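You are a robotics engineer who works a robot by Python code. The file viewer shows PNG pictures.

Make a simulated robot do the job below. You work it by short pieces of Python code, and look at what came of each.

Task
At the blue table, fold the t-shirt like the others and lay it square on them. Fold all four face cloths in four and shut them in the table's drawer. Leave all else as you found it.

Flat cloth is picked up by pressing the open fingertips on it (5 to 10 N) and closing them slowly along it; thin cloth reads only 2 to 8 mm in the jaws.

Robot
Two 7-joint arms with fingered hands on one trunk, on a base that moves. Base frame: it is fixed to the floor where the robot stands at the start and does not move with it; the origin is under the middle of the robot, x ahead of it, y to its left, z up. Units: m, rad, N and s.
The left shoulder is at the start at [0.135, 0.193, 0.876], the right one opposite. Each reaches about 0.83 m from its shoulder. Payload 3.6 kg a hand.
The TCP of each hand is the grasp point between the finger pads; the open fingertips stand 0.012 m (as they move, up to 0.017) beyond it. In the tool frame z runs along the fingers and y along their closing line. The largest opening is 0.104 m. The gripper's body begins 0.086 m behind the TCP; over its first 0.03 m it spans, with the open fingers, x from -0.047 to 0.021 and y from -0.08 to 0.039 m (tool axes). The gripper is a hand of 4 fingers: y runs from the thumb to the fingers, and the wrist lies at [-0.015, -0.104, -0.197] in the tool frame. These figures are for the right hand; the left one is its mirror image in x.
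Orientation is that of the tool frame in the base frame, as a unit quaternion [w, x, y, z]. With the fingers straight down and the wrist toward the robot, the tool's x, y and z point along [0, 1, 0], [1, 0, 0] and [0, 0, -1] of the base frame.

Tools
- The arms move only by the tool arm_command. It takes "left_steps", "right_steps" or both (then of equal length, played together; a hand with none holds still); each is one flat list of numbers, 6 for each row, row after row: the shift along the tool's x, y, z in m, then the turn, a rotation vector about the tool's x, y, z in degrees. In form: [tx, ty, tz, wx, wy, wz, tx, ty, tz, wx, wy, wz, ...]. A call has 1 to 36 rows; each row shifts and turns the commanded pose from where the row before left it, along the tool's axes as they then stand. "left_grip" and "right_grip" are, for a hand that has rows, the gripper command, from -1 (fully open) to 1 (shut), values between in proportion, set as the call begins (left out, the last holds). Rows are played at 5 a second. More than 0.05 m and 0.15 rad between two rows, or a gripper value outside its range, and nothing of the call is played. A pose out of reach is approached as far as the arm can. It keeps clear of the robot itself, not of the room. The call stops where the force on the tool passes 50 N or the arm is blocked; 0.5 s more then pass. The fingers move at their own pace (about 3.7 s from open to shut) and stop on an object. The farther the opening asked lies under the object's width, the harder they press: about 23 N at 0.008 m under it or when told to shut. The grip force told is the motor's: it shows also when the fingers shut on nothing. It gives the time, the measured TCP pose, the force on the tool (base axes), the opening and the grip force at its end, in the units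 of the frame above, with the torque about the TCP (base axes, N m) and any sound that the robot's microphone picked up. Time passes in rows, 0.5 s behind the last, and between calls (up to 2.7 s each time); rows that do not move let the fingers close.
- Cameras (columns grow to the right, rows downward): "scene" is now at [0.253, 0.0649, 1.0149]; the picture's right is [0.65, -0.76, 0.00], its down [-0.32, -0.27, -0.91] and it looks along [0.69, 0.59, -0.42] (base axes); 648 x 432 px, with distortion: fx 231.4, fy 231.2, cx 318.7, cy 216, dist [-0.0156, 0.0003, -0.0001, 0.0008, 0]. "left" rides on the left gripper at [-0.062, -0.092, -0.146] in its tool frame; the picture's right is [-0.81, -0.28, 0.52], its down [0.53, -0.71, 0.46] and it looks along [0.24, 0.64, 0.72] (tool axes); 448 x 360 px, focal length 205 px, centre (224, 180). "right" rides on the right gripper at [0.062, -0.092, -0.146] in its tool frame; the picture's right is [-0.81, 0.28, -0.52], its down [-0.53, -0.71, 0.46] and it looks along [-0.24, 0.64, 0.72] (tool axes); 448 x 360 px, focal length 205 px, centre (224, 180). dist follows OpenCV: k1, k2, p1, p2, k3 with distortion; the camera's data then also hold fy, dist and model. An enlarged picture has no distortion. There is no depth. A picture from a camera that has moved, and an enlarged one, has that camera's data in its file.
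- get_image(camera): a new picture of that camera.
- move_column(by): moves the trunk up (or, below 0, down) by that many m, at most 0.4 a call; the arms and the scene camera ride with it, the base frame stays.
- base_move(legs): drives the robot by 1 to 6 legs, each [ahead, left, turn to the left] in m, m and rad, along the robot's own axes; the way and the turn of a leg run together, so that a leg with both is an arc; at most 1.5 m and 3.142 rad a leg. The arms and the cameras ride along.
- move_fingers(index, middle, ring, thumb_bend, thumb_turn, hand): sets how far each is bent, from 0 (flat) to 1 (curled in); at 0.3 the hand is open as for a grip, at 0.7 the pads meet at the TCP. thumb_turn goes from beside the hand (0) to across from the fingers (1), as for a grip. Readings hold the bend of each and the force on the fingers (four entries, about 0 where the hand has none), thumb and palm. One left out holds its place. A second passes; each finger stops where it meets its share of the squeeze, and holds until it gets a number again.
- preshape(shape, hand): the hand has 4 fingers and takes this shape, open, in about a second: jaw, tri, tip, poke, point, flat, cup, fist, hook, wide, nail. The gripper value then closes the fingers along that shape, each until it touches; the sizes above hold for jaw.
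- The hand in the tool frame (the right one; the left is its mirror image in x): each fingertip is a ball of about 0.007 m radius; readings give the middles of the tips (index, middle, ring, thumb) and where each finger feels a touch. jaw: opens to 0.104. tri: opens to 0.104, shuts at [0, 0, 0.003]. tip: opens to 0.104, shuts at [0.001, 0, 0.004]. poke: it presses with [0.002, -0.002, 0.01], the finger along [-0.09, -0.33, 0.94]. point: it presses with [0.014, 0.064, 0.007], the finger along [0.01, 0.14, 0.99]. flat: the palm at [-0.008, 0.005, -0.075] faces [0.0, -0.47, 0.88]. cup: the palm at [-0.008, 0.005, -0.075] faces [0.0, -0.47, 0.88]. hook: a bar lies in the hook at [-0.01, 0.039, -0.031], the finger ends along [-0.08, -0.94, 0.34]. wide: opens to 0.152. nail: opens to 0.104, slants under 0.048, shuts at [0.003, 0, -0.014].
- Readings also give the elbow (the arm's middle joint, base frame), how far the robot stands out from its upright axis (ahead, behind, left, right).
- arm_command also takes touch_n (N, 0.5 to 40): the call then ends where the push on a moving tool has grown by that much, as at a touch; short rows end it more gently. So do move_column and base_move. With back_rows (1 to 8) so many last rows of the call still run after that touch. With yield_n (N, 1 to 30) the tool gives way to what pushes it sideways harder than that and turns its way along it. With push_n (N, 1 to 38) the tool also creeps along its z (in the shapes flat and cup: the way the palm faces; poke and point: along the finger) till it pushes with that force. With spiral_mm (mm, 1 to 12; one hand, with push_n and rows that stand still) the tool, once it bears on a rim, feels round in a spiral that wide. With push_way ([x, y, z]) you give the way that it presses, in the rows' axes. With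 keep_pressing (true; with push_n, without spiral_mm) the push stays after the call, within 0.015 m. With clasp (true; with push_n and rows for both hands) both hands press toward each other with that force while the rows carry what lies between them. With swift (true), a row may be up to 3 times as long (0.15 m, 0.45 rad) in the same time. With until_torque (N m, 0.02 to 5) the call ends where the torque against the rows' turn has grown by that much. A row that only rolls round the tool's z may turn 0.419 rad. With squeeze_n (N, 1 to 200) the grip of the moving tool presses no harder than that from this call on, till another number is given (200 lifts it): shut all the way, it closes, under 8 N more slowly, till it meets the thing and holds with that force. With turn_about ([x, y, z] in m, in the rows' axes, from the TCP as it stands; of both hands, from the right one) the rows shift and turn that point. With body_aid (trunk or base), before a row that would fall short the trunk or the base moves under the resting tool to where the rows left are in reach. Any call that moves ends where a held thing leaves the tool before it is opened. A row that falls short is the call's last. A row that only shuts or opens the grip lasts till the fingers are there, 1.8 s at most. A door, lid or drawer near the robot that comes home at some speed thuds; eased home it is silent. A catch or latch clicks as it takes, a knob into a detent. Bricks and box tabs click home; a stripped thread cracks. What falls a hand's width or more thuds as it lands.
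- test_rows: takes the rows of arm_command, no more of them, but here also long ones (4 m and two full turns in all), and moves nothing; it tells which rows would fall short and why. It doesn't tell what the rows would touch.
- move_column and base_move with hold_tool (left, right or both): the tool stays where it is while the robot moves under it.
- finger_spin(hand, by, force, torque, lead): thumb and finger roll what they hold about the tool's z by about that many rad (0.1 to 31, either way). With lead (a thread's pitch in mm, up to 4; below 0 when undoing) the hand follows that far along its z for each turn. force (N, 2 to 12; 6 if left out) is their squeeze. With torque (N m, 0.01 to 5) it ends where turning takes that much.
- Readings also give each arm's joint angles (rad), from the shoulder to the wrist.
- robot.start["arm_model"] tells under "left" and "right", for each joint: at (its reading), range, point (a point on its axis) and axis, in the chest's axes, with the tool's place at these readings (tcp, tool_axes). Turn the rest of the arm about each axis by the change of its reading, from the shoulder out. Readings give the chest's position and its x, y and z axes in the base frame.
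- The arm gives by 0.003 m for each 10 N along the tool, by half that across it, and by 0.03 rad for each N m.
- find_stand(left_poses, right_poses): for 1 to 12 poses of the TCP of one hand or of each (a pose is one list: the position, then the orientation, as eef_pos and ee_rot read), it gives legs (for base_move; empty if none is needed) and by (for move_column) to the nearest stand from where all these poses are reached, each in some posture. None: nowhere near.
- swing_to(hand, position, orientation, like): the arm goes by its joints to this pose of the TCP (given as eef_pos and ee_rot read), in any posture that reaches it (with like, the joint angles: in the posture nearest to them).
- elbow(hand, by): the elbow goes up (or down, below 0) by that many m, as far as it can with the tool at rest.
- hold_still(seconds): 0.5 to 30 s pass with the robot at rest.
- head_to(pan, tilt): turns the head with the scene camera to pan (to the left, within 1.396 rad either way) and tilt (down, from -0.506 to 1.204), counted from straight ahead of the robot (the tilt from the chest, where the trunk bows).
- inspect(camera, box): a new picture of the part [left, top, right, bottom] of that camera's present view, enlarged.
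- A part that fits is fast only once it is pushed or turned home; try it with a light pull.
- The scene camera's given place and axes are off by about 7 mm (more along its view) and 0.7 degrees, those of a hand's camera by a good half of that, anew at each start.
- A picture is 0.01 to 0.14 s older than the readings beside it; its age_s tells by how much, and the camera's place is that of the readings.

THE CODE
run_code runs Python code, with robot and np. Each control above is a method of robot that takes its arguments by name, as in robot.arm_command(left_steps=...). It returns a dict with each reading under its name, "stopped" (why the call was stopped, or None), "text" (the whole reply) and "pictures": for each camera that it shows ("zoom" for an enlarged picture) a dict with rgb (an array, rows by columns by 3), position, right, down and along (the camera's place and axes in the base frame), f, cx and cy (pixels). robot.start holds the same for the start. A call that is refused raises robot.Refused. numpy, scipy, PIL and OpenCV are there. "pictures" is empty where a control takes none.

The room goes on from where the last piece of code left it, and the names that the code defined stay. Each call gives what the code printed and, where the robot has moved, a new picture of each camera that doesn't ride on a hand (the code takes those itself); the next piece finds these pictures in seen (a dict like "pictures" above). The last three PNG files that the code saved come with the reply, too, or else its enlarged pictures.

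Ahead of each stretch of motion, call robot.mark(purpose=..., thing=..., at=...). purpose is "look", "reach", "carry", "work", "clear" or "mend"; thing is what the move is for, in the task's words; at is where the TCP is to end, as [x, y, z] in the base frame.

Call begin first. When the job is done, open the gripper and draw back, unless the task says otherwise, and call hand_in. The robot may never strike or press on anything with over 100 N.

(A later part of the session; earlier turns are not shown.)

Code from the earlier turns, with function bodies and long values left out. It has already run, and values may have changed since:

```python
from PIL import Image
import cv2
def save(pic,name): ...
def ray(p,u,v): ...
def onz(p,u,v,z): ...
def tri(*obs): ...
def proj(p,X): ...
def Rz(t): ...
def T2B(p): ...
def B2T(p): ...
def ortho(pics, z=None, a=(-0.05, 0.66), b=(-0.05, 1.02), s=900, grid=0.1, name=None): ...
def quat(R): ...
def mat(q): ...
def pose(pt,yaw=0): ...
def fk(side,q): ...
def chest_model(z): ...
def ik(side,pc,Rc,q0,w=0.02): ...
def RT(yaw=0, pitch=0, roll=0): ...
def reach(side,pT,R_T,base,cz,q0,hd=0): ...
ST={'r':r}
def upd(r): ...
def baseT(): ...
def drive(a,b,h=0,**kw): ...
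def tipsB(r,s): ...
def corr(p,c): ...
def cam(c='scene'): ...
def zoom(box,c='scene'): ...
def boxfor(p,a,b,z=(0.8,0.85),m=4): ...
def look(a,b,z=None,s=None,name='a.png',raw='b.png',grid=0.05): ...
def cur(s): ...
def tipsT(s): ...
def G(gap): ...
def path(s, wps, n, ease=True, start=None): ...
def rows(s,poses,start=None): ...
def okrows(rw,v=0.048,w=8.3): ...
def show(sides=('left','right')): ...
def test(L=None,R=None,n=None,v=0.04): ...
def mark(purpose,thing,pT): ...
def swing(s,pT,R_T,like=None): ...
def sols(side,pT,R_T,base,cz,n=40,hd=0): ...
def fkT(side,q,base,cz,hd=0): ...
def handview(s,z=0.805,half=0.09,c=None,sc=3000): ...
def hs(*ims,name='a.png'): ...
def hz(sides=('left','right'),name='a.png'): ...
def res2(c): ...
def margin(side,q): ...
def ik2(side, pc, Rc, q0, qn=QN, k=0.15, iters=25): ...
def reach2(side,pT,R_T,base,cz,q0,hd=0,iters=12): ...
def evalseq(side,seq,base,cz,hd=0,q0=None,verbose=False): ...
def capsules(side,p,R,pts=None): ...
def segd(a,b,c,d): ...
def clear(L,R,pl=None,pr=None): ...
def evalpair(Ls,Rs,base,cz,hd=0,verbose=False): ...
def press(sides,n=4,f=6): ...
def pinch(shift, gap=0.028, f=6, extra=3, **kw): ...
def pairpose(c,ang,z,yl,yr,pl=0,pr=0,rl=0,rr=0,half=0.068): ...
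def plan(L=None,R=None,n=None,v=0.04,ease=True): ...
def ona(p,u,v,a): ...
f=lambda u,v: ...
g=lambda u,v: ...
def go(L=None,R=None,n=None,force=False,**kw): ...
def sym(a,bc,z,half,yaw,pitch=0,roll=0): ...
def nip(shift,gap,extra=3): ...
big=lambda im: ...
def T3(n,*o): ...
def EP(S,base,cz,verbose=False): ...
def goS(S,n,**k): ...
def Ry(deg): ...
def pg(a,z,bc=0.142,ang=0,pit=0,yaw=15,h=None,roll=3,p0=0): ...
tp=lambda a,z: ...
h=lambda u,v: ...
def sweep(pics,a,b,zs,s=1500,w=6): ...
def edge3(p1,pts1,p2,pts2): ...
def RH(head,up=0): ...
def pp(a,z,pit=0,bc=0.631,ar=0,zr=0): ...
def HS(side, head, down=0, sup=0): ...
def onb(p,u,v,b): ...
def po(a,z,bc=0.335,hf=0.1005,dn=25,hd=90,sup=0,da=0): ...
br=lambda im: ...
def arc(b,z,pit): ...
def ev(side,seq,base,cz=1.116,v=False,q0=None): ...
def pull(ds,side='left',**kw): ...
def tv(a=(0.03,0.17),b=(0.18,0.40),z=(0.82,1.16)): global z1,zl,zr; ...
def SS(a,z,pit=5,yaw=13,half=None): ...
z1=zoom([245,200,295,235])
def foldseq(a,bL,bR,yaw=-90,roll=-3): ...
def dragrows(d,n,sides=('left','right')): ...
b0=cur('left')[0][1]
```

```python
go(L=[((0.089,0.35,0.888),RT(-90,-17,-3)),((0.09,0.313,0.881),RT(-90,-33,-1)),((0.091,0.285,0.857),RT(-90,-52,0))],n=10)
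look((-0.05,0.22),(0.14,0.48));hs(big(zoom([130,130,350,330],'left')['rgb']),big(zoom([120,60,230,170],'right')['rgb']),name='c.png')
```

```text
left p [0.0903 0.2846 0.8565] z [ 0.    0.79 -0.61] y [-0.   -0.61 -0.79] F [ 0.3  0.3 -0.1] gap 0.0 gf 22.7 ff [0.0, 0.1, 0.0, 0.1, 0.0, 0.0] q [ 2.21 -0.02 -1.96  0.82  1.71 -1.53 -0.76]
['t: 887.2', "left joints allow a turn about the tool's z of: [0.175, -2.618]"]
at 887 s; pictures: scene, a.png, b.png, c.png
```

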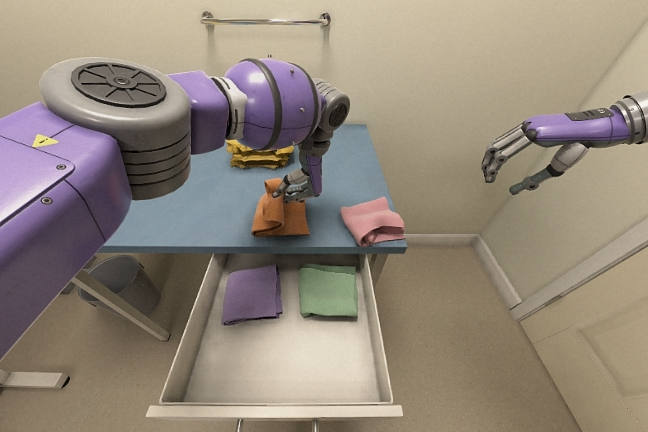

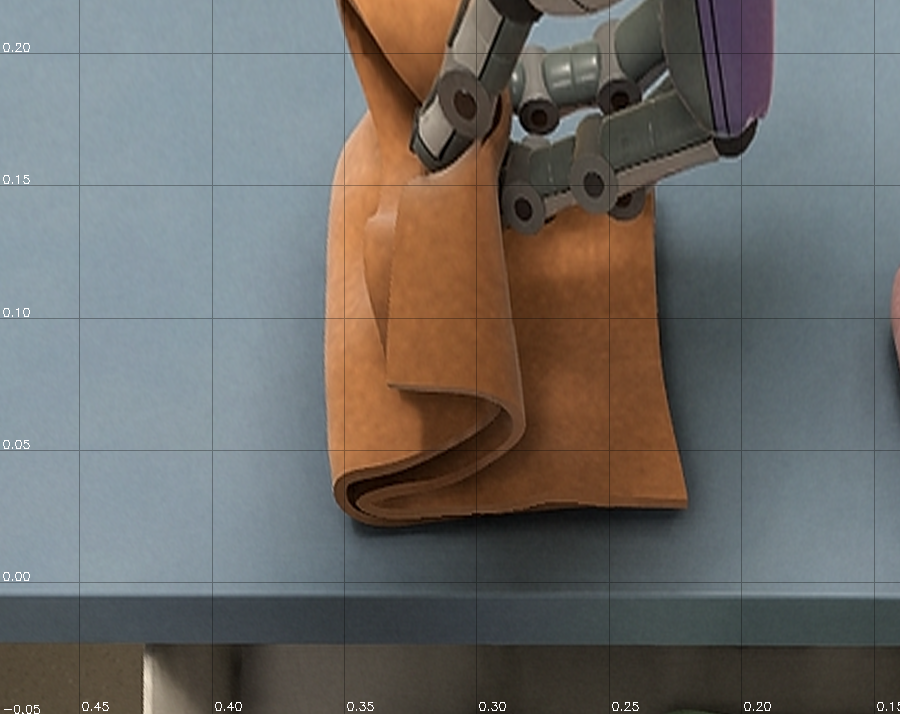

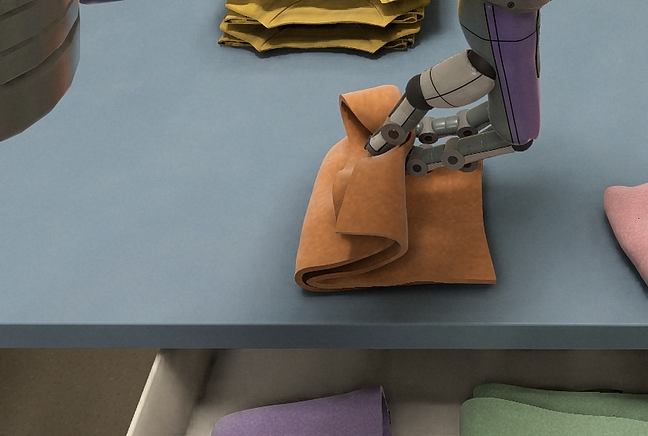

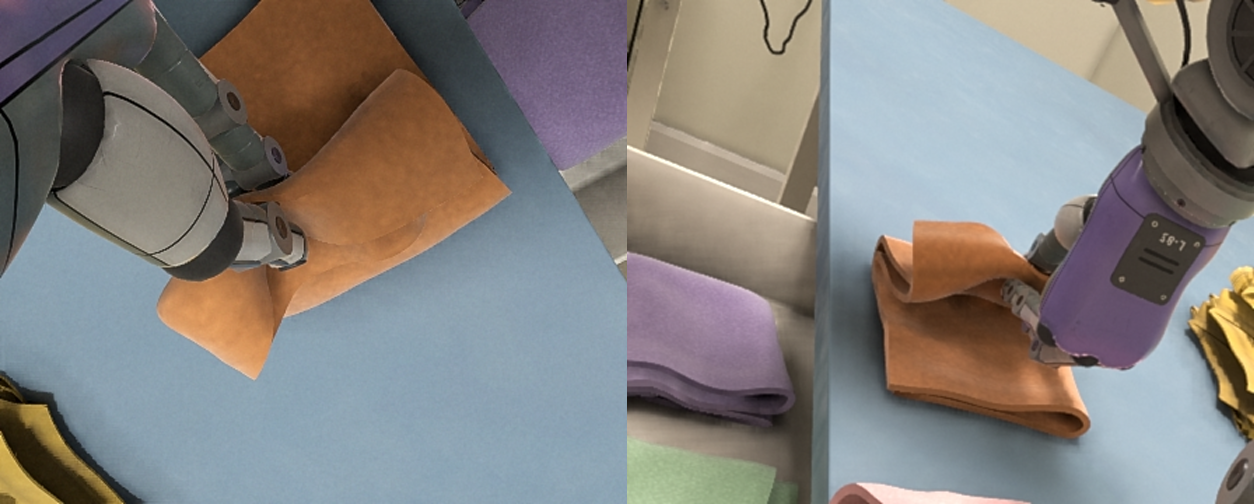

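```python
Lw=[((0.09,0.279,0.858),RT(-90,-48,0),3),((0.088,0.256,0.855),RT(-90,-35,0),6),((0.086,0.212,0.852),RT(-90,-20,0),10),((0.086,0.2,0.875),RT(-90,-12,0),12),((0.086,0.215,0.92),RT(-90,0,0),15)]
print(ev('left',[w[:2] for w in Lw],tuple(baseT()[:2]),q0=ST['r']['left_joint angles']))
mark('clear','orange face cloth',Lw[-1][0])
go(L=Lw,n=15,lg=G(0.04),ease=False)
look((-0.05,0.22),(0.14,0.48));hs(big(cam('left')['rgb']),big(zoom([120,60,230,170],'right')['rgb']),name='c.png')
```

```text
0.35
left p [0.086  0.2155 0.9203] z [ 0. -0. -1.] y [-0.01 -1.    0.  ] F [0.4 0.2 0.2] gap 0.041 gf 0.2 ff [0.0, 0.0, 0.0, 0.0, 0.0, 0.0] q [ 2.14  0.4  -1.52  1.16  2.04 -1.18 -0.9 ]
['t: 890.8', "left joints allow a turn about the tool's z of: [0.524, -3.316]"]
at 891 s; pictures: scene, a.png, b.png, c.png
```

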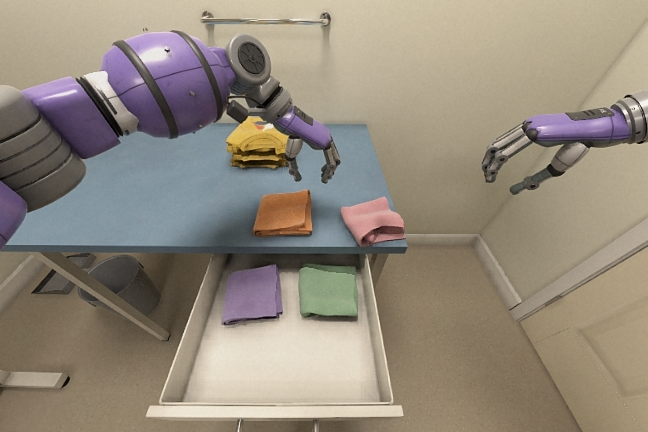

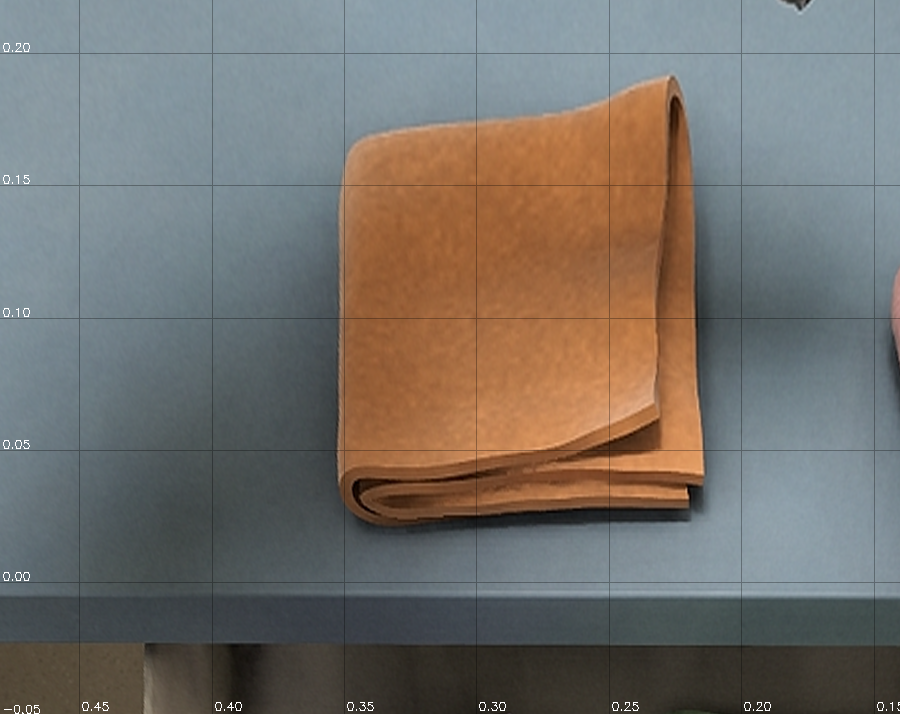

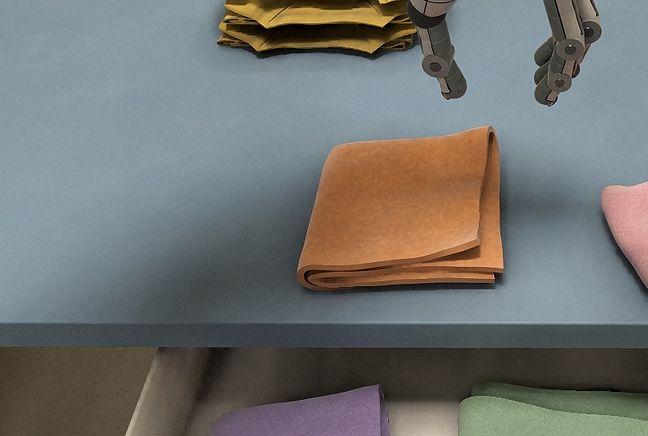

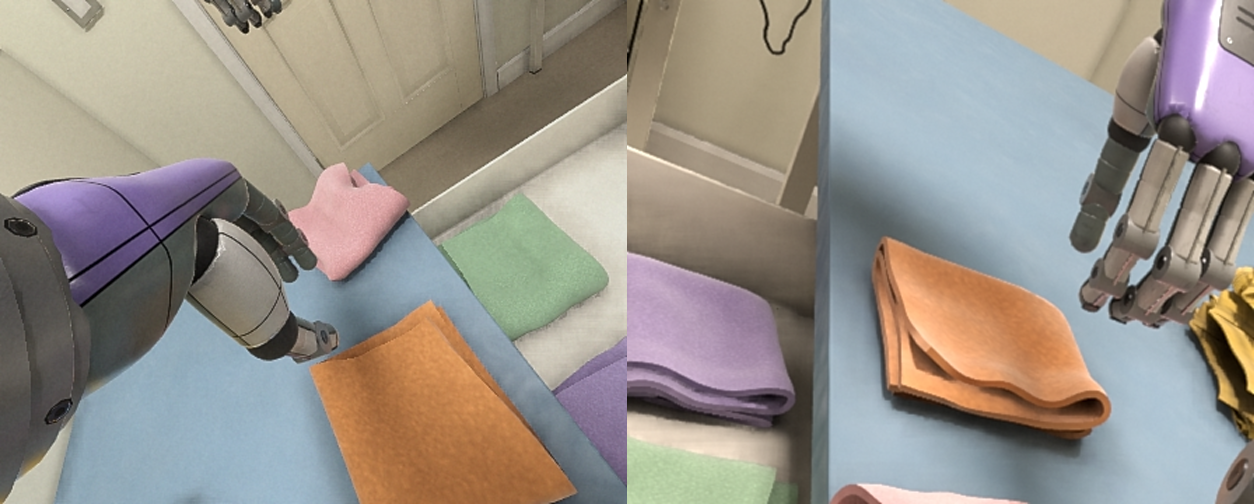

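```python
mark('reach','orange face cloth',(0.078,0.33,0.82))
go(L=[((0.08,0.31,0.895),RT(-90,5,-3)),((0.078,0.33,0.858),RT(-90,7,-3))],n=6,lg=G(0.044))
hs(handview('left',z=0.811,half=0.08,c=(0.086,0.31,0)),big(zoom([130,130,350,330],'left')['rgb']),name='c.png');print(tipsT('left'))
look((-0.30,0.0),(0.07,0.46),z=0.705)
```

```text
left p [0.0772 0.3299 0.8579] z [-0.06 -0.12 -0.99] y [ 0.01 -0.99  0.12] F [ 0.2 -0.2  0.2] gap 0.0441 gf 0.1 ff [0.0, 0.0, 0.0, 0.1, 0.1, 0.0] q [ 1.95  0.64 -1.44  1.15  2.15 -1.24 -1.2 ]
['t: 892.4', "left joints allow a turn about the tool's z of: [0.698, -4.014]"]
[[0.0711 0.3002 0.8584]
 [0.0878 0.3006 0.857 ]
 [0.1047 0.3013 0.8598]
 [0.0768 0.3598 0.8507]]
at 892 s; pictures: scene, c.png, a.png, b.png
```

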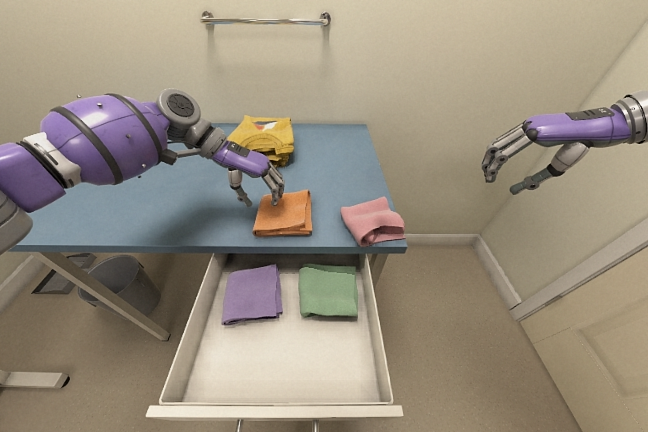

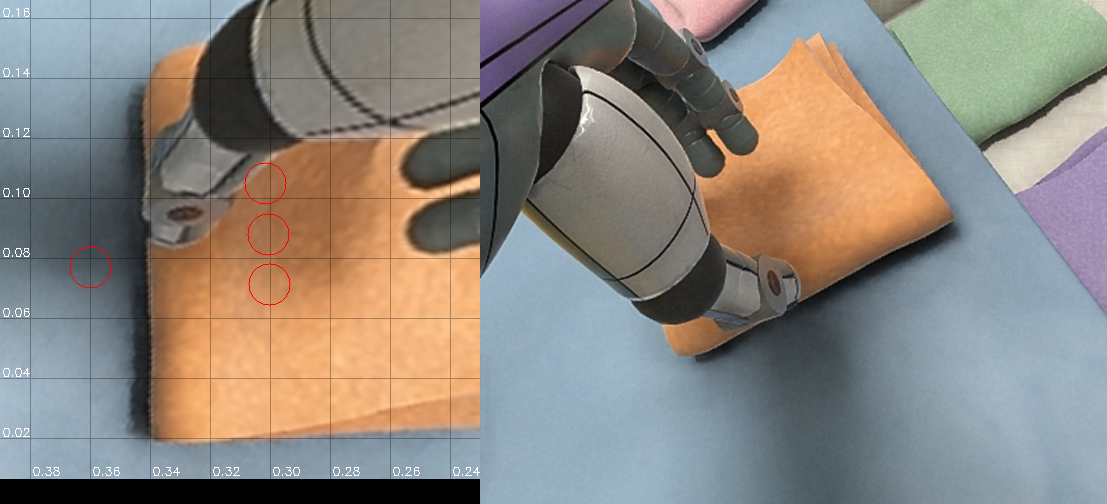

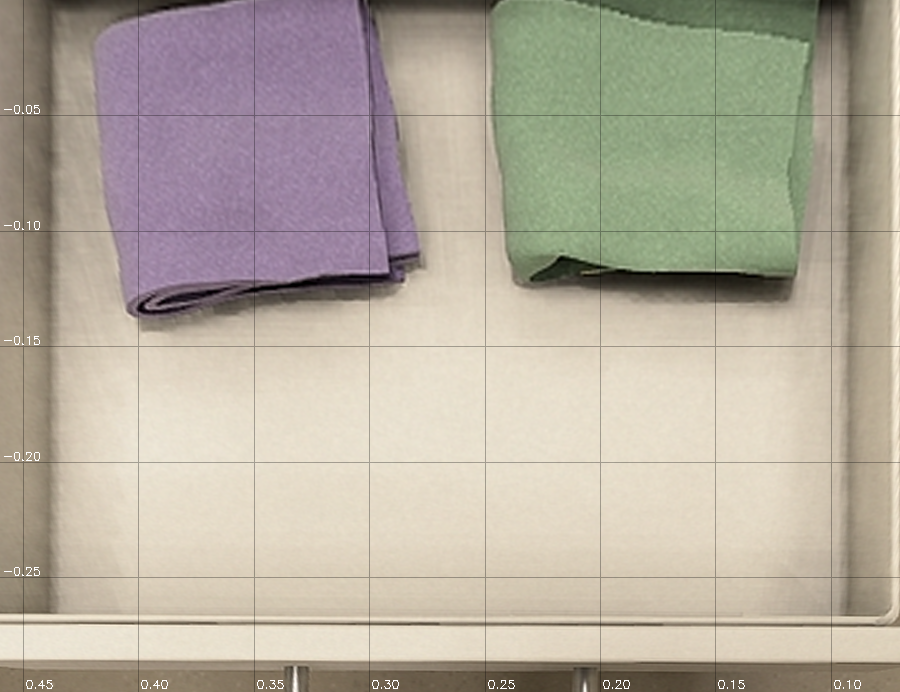

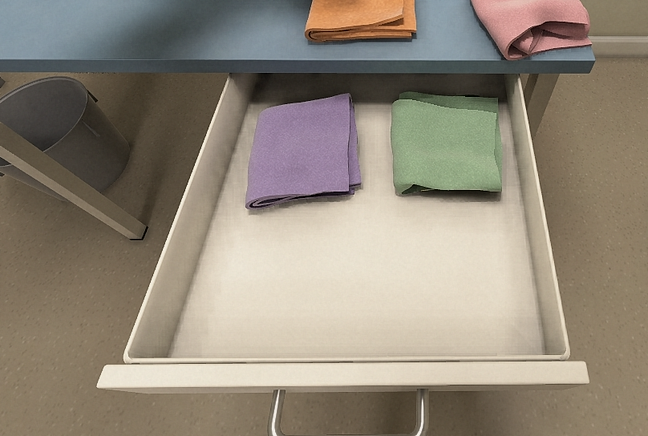

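```python
go(L=[((0.078,0.325,0.824),RT(-90,7,-3))],n=3,quiet=True)
press(['left'],5,8)
pinch({'left':+1},0.044,7)
mark('carry','orange face cloth',(-0.2,0.365,0.728))
go(L=[((0.078,0.30,0.865),RT(-90,5,-3))],n=5)
look((-0.05,0.22),(0.14,0.48));hs(big(zoom([130,130,350,330],'left')['rgb']),big(zoom([120,60,230,170],'right')['rgb']),name='c.png')
```

```text
left p [0.0781 0.3243 0.8189] z [-0.05 -0.12 -0.99] y [-0.   -0.99  0.12] F [-0.8  1.1  5.3] gap 0.0431 gf 0.1 ff [0.0, 0.1, 0.0, 0.0, 0.1, 0.0] q [ 1.89  0.61 -1.46  1.1   2.16 -1.19 -1.27]
['t: 894.9', "left joints allow a turn about the tool's z of: [0.698, -0.873]"]
left p [0.0784 0.3021 0.8212] z [-0.05 -0.12 -0.99] y [-0.01 -0.99  0.12] F [-0.4  0.3  7.2] gap 0.0025 gf 23.3 ff [0.0, 0.0, 0.1, 0.0, 0.1, 0.0] q [ 1.9   0.58 -1.46  1.12  2.14 -1.16 -1.23]
['t: 897.8', "left joints allow a turn about the tool's z of: [0.698, -3.84]"]
left p [0.0776 0.3005 0.8611] z [-0.05 -0.09 -0.99] y [ 0.   -1.    0.09] F [0.1 0.5 0. ] gap 0.0 gf 23.0 ff [0.1, 0.0, 0.0, 0.0, 0.0, 0.1] q [ 1.97  0.59 -1.45  1.17  2.1  -1.21 -1.11]
['t: 899.3', "left joints allow a turn about the tool's z of: [0.698, -3.84]"]
at 899 s; pictures: scene, a.png, b.png, c.png
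```

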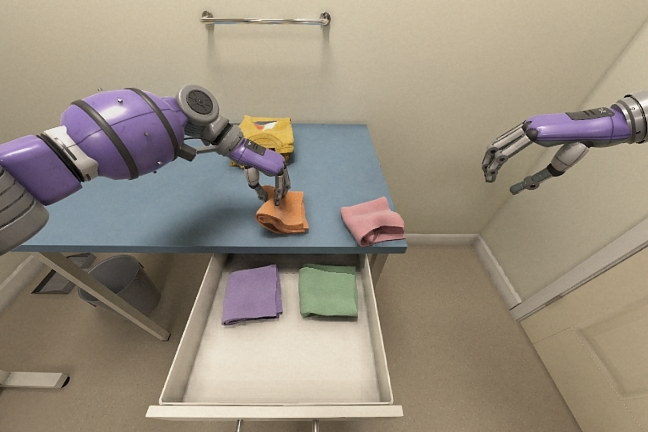

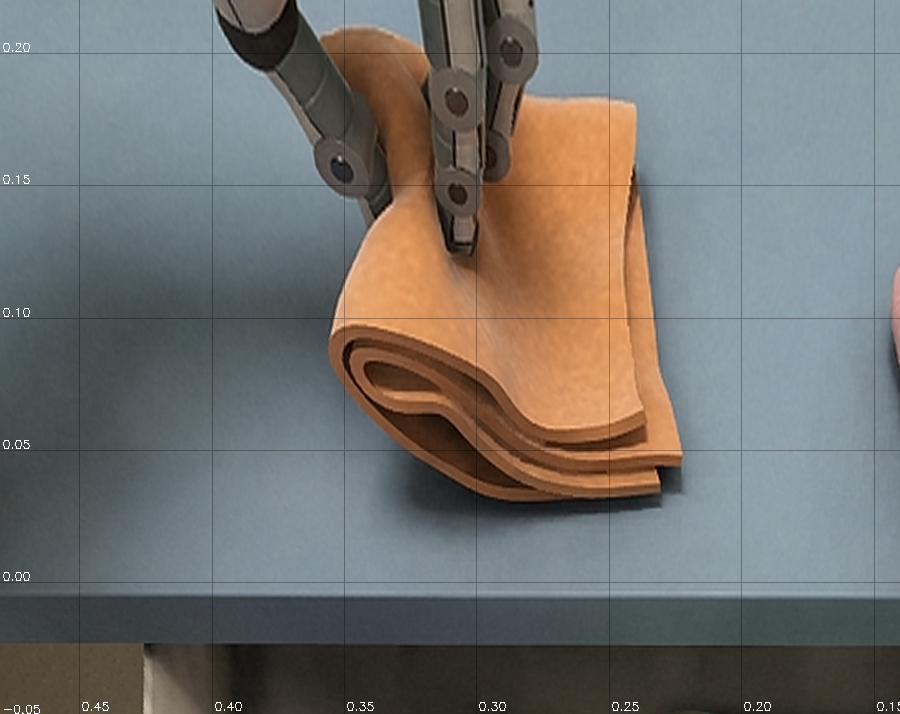

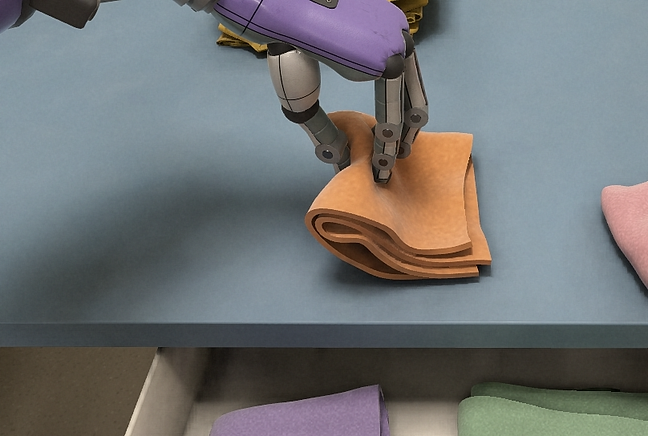

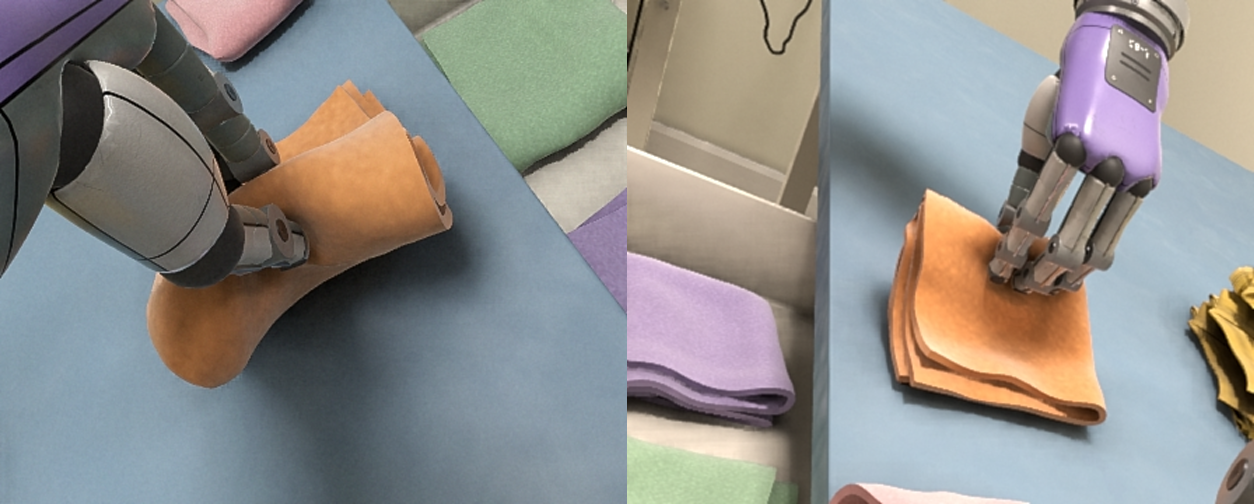

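```python
go(L=[((0.074,0.288,0.895),RT(-90,5,-3)),((0.05,0.28,0.935),RT(-90,8,-3))],n=6)
tv((-0.05,0.16),(0.2,0.38),(0.8,0.98));hs(big(zoom([130,130,350,330],'left')['rgb']),big(zoom([110,40,230,170],'right')['rgb']),name='b.png')
```

```text
left p [0.0502 0.2802 0.9358] z [-0.06 -0.14 -0.99] y [-0.   -0.99  0.14] F [ 0.1  0.4 -0.2] gap 0.0 gf 23.3 ff [0.0, 0.0, 0.0, 0.0, 0.1, 0.2] q [ 2.07  0.65 -1.42  1.36  2.15 -1.22 -0.95]
['t: 901.0', "left joints allow a turn about the tool's z of: [1.222, -4.189]"]
at 902 s; pictures: scene, a.png, b.png
```

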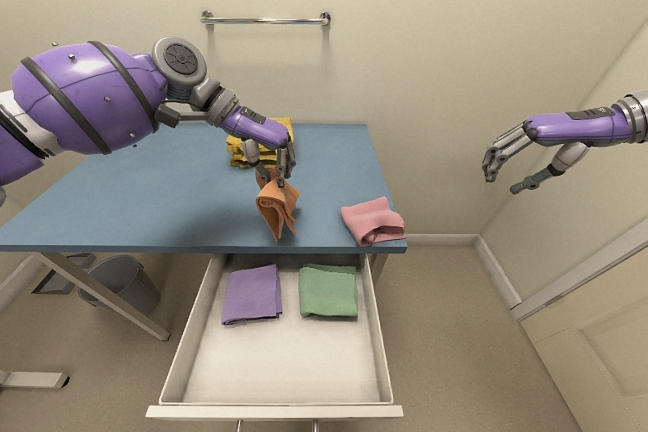

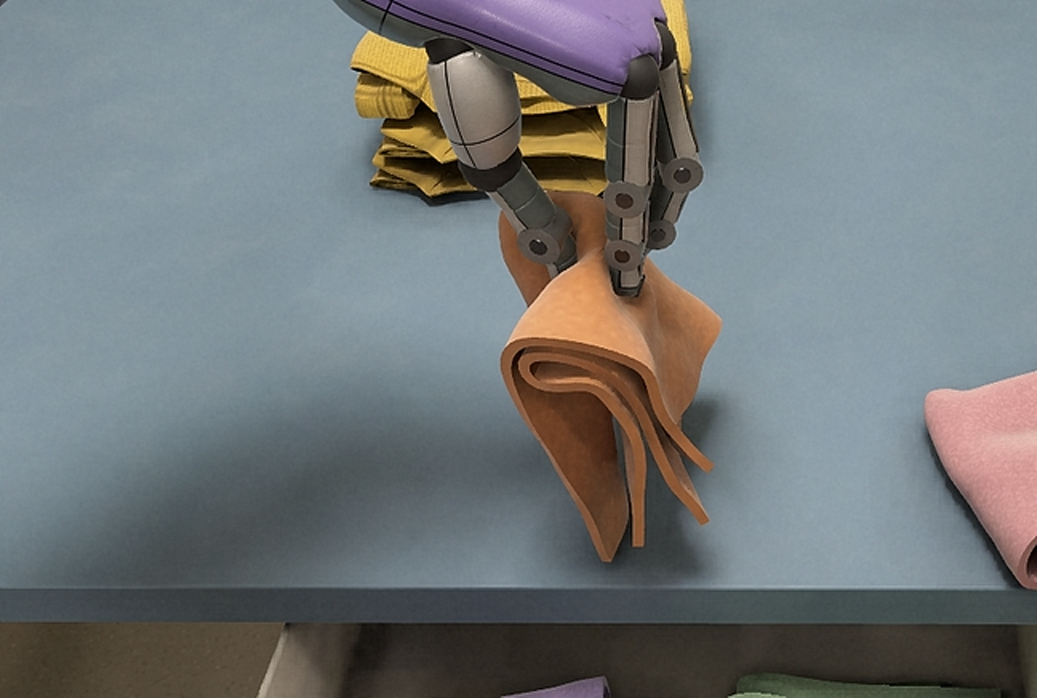

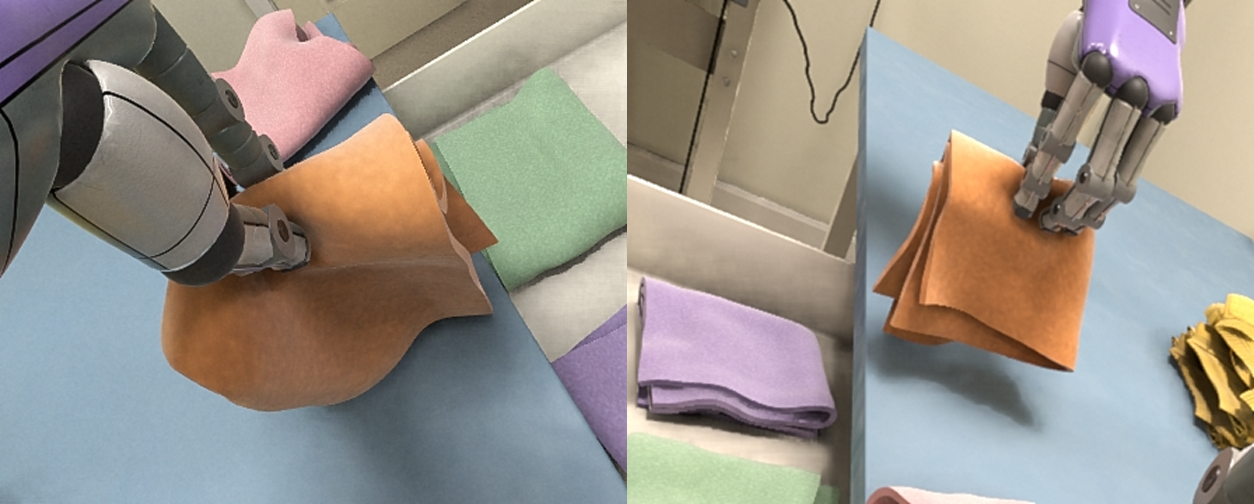

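```python
zl=zoom([130,130,350,330],'left');zr=zoom([110,40,230,170],'right')
T3('L4 near',(z1,*h(607,560)),(zl,*f(492,315)))
T3('L3 near',(z1,*h(640,546)),(zl,*f(497,243)),(zr,*g(873,291)))
T3('L2 near',(z1,*h(707,522)),(zr,*g(884,331)))
T3('L1 near',(z1,*h(710,468)),(zr,*g(922,303)))
T3('L1 far',(z1,*h(721,320)),(zr,*g(1074,371)))
T3('fold near',(z1,*h(502,355)),(zl,*f(447,240)))
print(cur('left')[0])
```

```text
L4 near [0.006 0.292 0.808] [0.0003, 0.0003]
L3 near [-0.014  0.275  0.842] [0.0039, 0.0035, 0.0035]
L2 near [-0.006  0.244  0.842] [0.0047, 0.0047]
L1 near [0.005 0.242 0.867] [0.0018, 0.0018]
L1 far [0.111 0.244 0.859] [0.0006, 0.0006]
fold near [0.004 0.315 0.931] [0.0007, 0.0007]
[0.0502 0.2802 0.9358]
at 903 s; pictures: 1385_zoom.png, 1386_zoom.png
```

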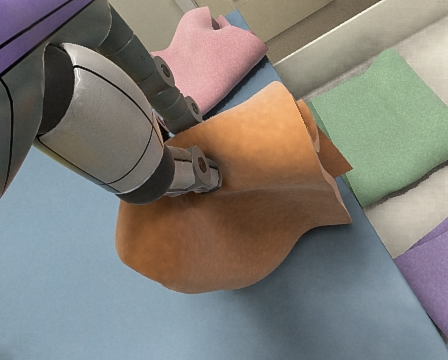

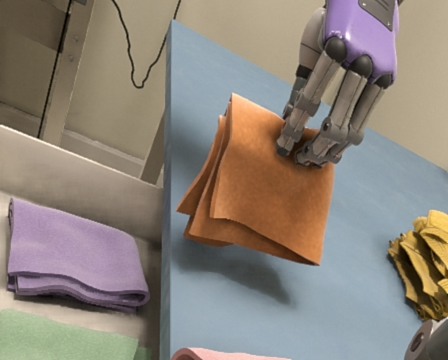

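```python
drive(-0.565,0.213)
base=tuple(baseT()[:2])
Lc=[((-0.09,0.235,0.93),RT(-90,8,-3)),((-0.18,0.185,0.885),RT(-90,8,-3)),((-0.195,0.178,0.845),RT(-90,8,-3))]
Ll=[((-0.195,0.195,0.816),RT(-90,9,-3)),((-0.196,0.24,0.80),RT(-90,10,-3)),((-0.196,0.29,0.776),RT(-90,9,-3)),((-0.197,0.333,0.746),RT(-90,6,-3)),((-0.197,0.358,0.728),RT(-90,3,-3))]
print(ev('left',Lc+Ll,base,v=True,q0=ST['r']['left_joint angles']));test(Lc+Ll)
go(L=Lc,n=12)
tv((-0.28,-0.1),(0.1,0.3),(0.69,0.9));hs(big(cam('left')['rgb']),big(zoom([0,60,200,230],'right')['rgb']),name='b.png')
```

```text
base [-0.5641  0.2118  0.0014]
   left [-0.09  0.24  0.93] m 0.70 [ 1.92  0.75 -1.32  1.81  1.94 -1.08 -0.6 ] el [-0.24  0.6   1.07] wr [-0.06  0.37  1.11]
   left [-0.18  0.18  0.88] m 0.37 [ 1.85  0.74 -1.42  2.14  1.62 -0.89 -0.24] el [-0.24  0.59  1.05] wr [-0.15  0.32  1.06]
   left [-0.2   0.18  0.84] m 0.35 [ 1.79  0.73 -1.5   2.16  1.49 -0.82 -0.21] el [-0.24  0.59  1.03] wr [-0.17  0.31  1.02]
   left [-0.2   0.2   0.82] m 0.37 [ 1.73  0.78 -1.54  2.15  1.5  -0.75 -0.32] el [-0.25  0.6   1.02] wr [-0.17  0.33  0.99]
   left [-0.2   0.24  0.8 ] m 0.36 [ 1.68  0.93 -1.55  2.15  1.62 -0.71 -0.54] el [-0.29  0.64  1.02] wr [-0.17  0.38  0.98]
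   left [-0.2   0.29  0.78] m 0.40 [ 1.64  1.05 -1.56  2.12  1.74 -0.71 -0.77] el [-0.32  0.66  1.03] wr [-0.17  0.42  0.95]
   left [-0.2   0.33  0.75] m 0.45 [ 1.6   1.12 -1.59  2.06  1.78 -0.73 -0.92] el [-0.34  0.67  1.03] wr [-0.17  0.46  0.93]
   left [-0.2   0.36  0.73] m 0.48 [ 1.59  1.14 -1.61  2.03  1.77 -0.74 -0.96] el [-0.35  0.68  1.03] wr [-0.17  0.47  0.92]
0.35
every row is in reach
left fingertips at the last pose, as now bent (base frame): [[0.43, 0.438, 0.724], [0.448, 0.447, 0.723], [0.46, 0.455, 0.726], [0.427, 0.458, 0.724]]
left p [-0.1962  0.1781  0.8449] z [-0.05 -0.14 -0.99] y [ 0.   -0.99  0.14] F [ 0.   0.1 -0.1] gap 0.0 gf 22.7 ff [0.0, 0.1, 0.0, 0.1, 0.0, 0.1] q [ 2.    0.72 -1.68  2.16  1.56 -0.69 -0.2 ]
['t: 907.5', "left joints allow a turn about the tool's z of: [3.142, -2.618]"]
at 908 s; pictures: scene, a.png, b.png
```

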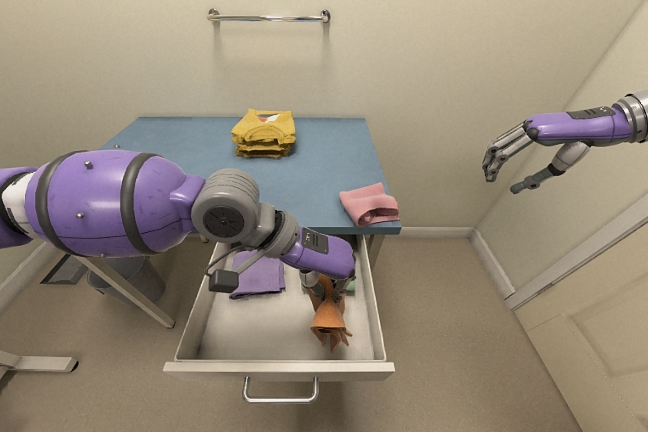

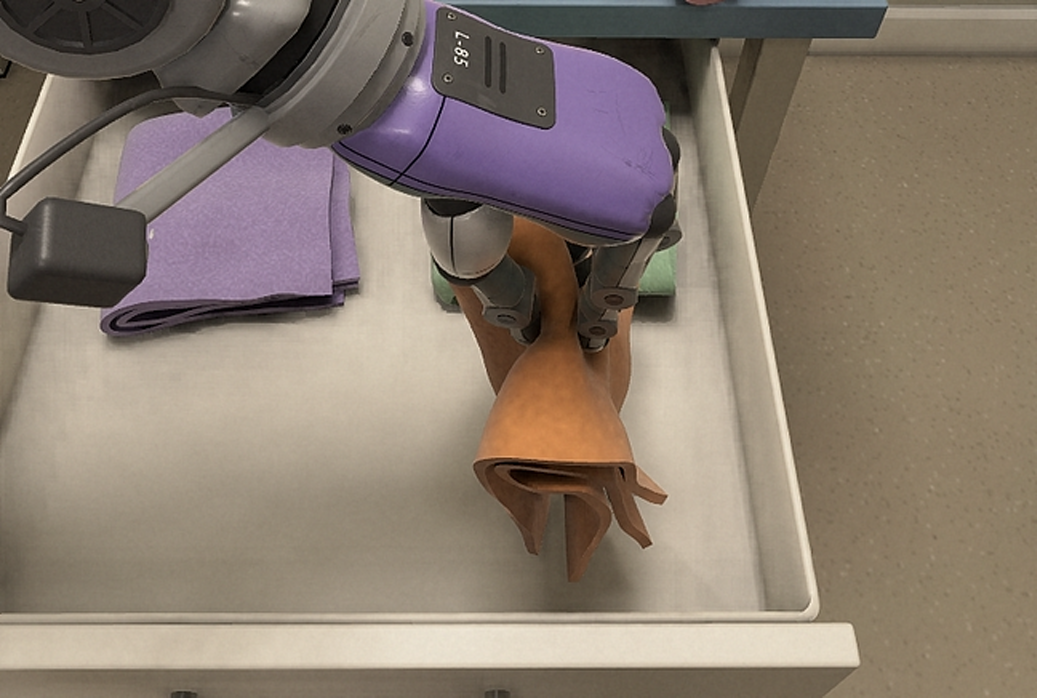

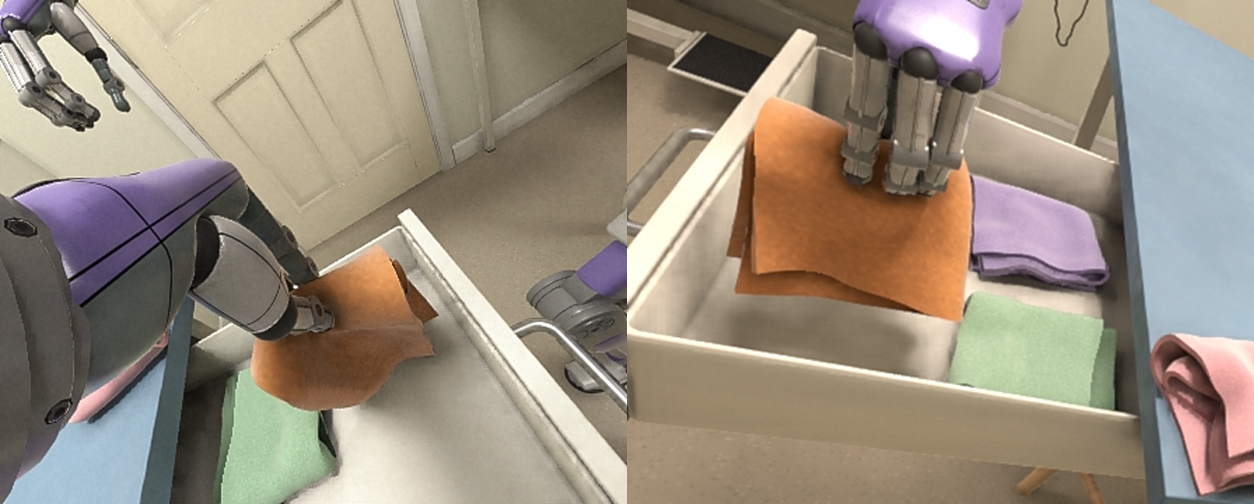

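```python
go(L=Ll,n=14)
tv((-0.28,-0.1),(0.24,0.44),(0.69,0.8));hs(big(cam('left')['rgb']),big(zoom([40,60,160,170],'right')['rgb']),name='b.png')
```

```text
left p [-0.196   0.3583  0.7282] z [-0.05 -0.05 -1.  ] y [-0.01 -1.    0.05] F [ 0.1 -0.2  0.2] gap 0.0 gf 22.4 ff [0.1, 0.0, 0.0, 0.0, 0.1, 0.1] q [ 1.76  1.13 -1.75  2.02  1.83 -0.71 -0.99]
['t: 911.1', "left joints allow a turn about the tool's z of: [3.142, -0.349]"]
at 911 s; pictures: scene, a.png, b.png
```

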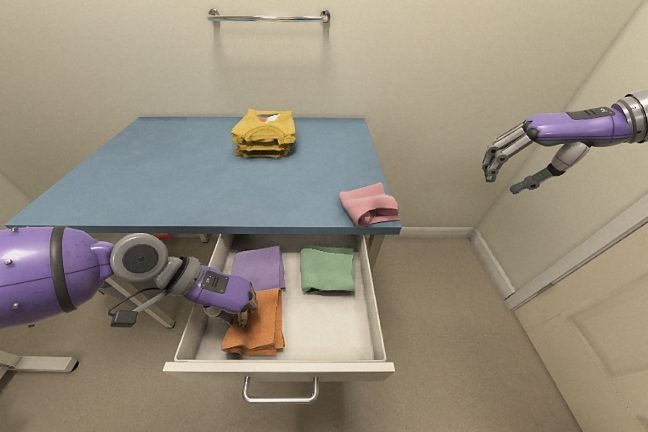

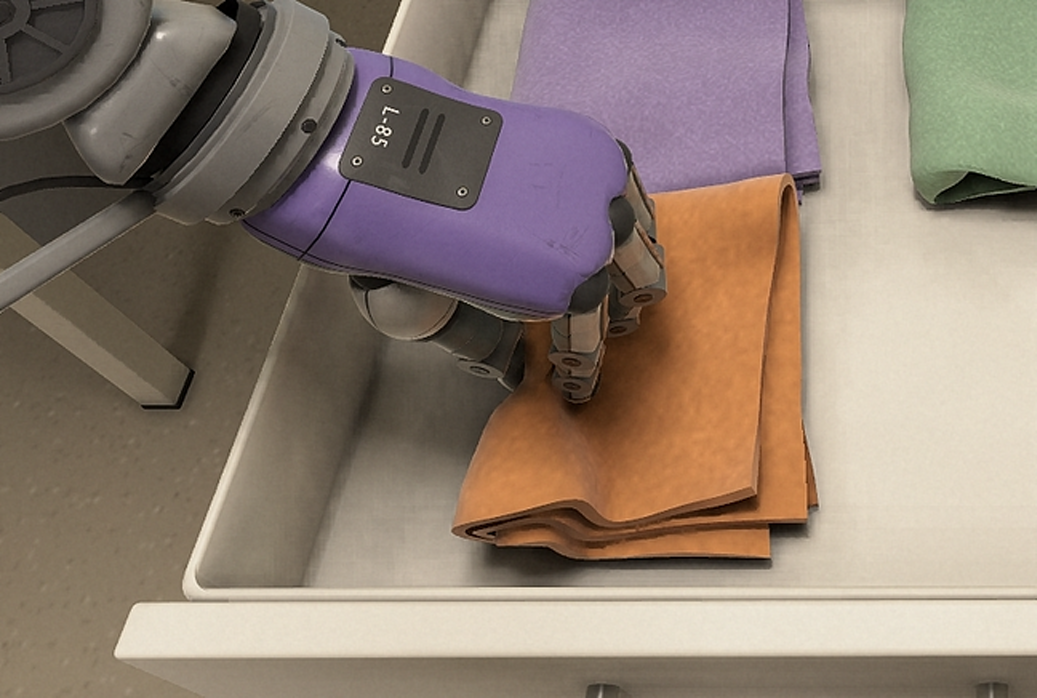

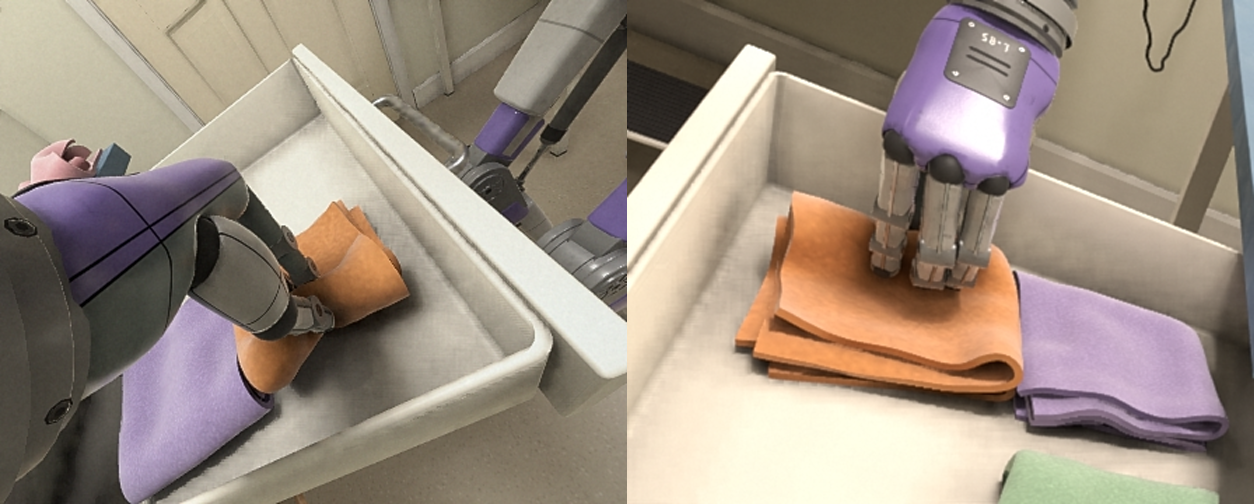

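```python
mark('clear','orange face cloth',(-0.19,0.36,0.83))
Lw=[((-0.196,0.374,0.728),RT(-90,2,-3),7),((-0.196,0.374,0.742),RT(-90,1,-3),9),((-0.194,0.366,0.785),RT(-90,0,-3),11.5),((-0.18,0.35,0.84),RT(-90,0,-3),14)]
go(L=Lw,n=14,lg=G(0.04),ease=False)
look((-0.30,0.0),(0.07,0.46),z=0.705);hs(big(cam('left')['rgb']),big(zoom([40,60,160,170],'right')['rgb']),name='c.png')
```

```text
left p [-0.1804  0.3499  0.8403] z [-0.05  0.   -1.  ] y [ 0. -1. -0.] F [ 0.   0.5 -0.4] gap 0.0401 gf 0.2 ff [0.0, 0.0, 0.0, 0.0, 0.0, 0.0] q [ 2.01  1.16 -1.65  2.15  1.87 -0.94 -0.72]
['t: 914.4', "left joints allow a turn about the tool's z of: [2.967, -0.873]"]
at 914 s; pictures: scene, a.png, b.png, c.png
```

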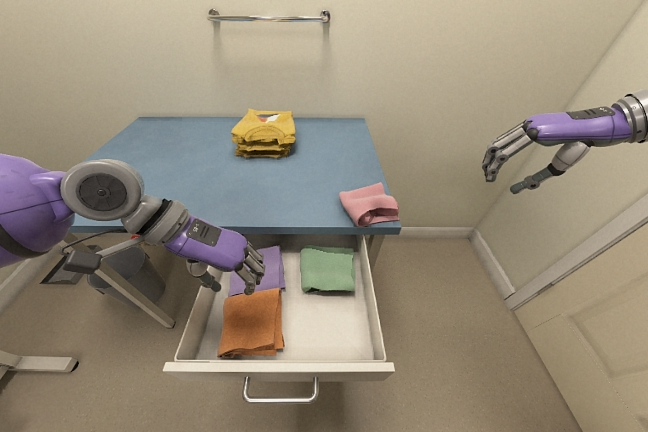

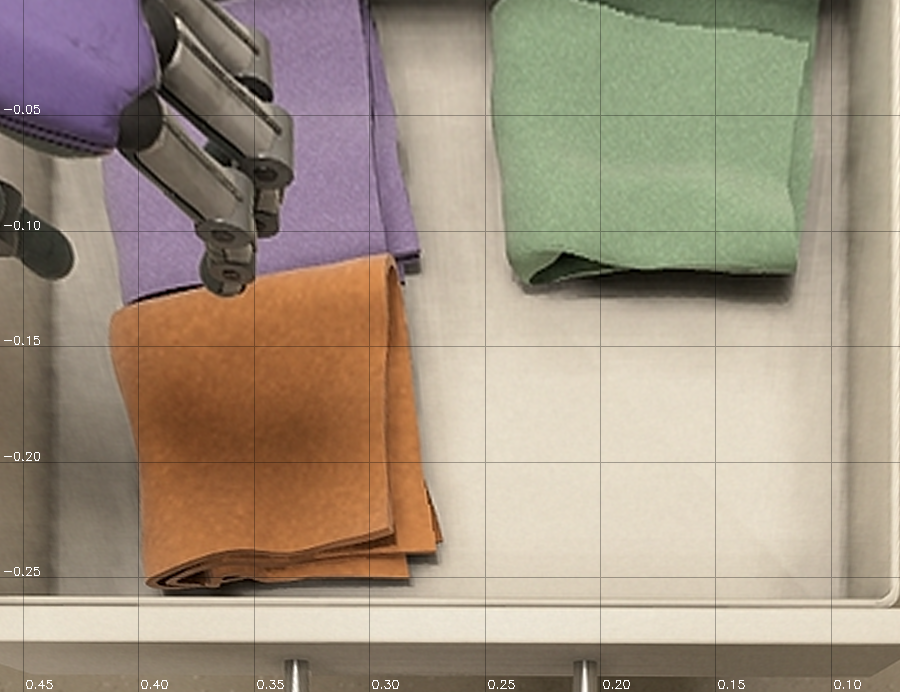

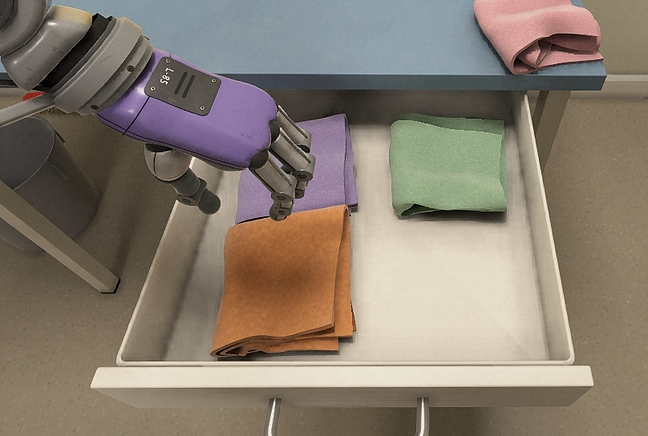

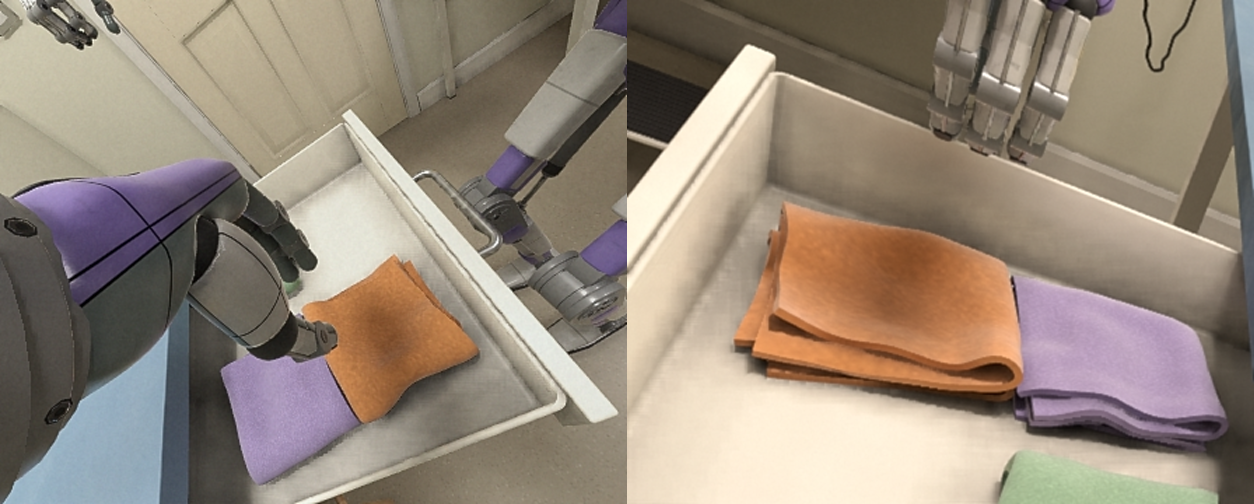

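```python
z1=zoom([330,175,410,232]);zr=zoom([140,150,260,260],'right')
Image.fromarray(cv2.resize(z1['rgb'],None,fx=1.6,fy=1.6,interpolation=cv2.INTER_CUBIC)).save('a.png')
Image.fromarray(cv2.resize(zr['rgb'],None,fx=2,fy=2,interpolation=cv2.INTER_CUBIC)).save('b.png')
ortho([cam(),z1],z=0.81,a=(-0.04,0.2),b=(-0.04,0.2),s=3000,grid=0.02,name='c.png');
```

```text
at 914 s; pictures: a.png, b.png, c.png
```

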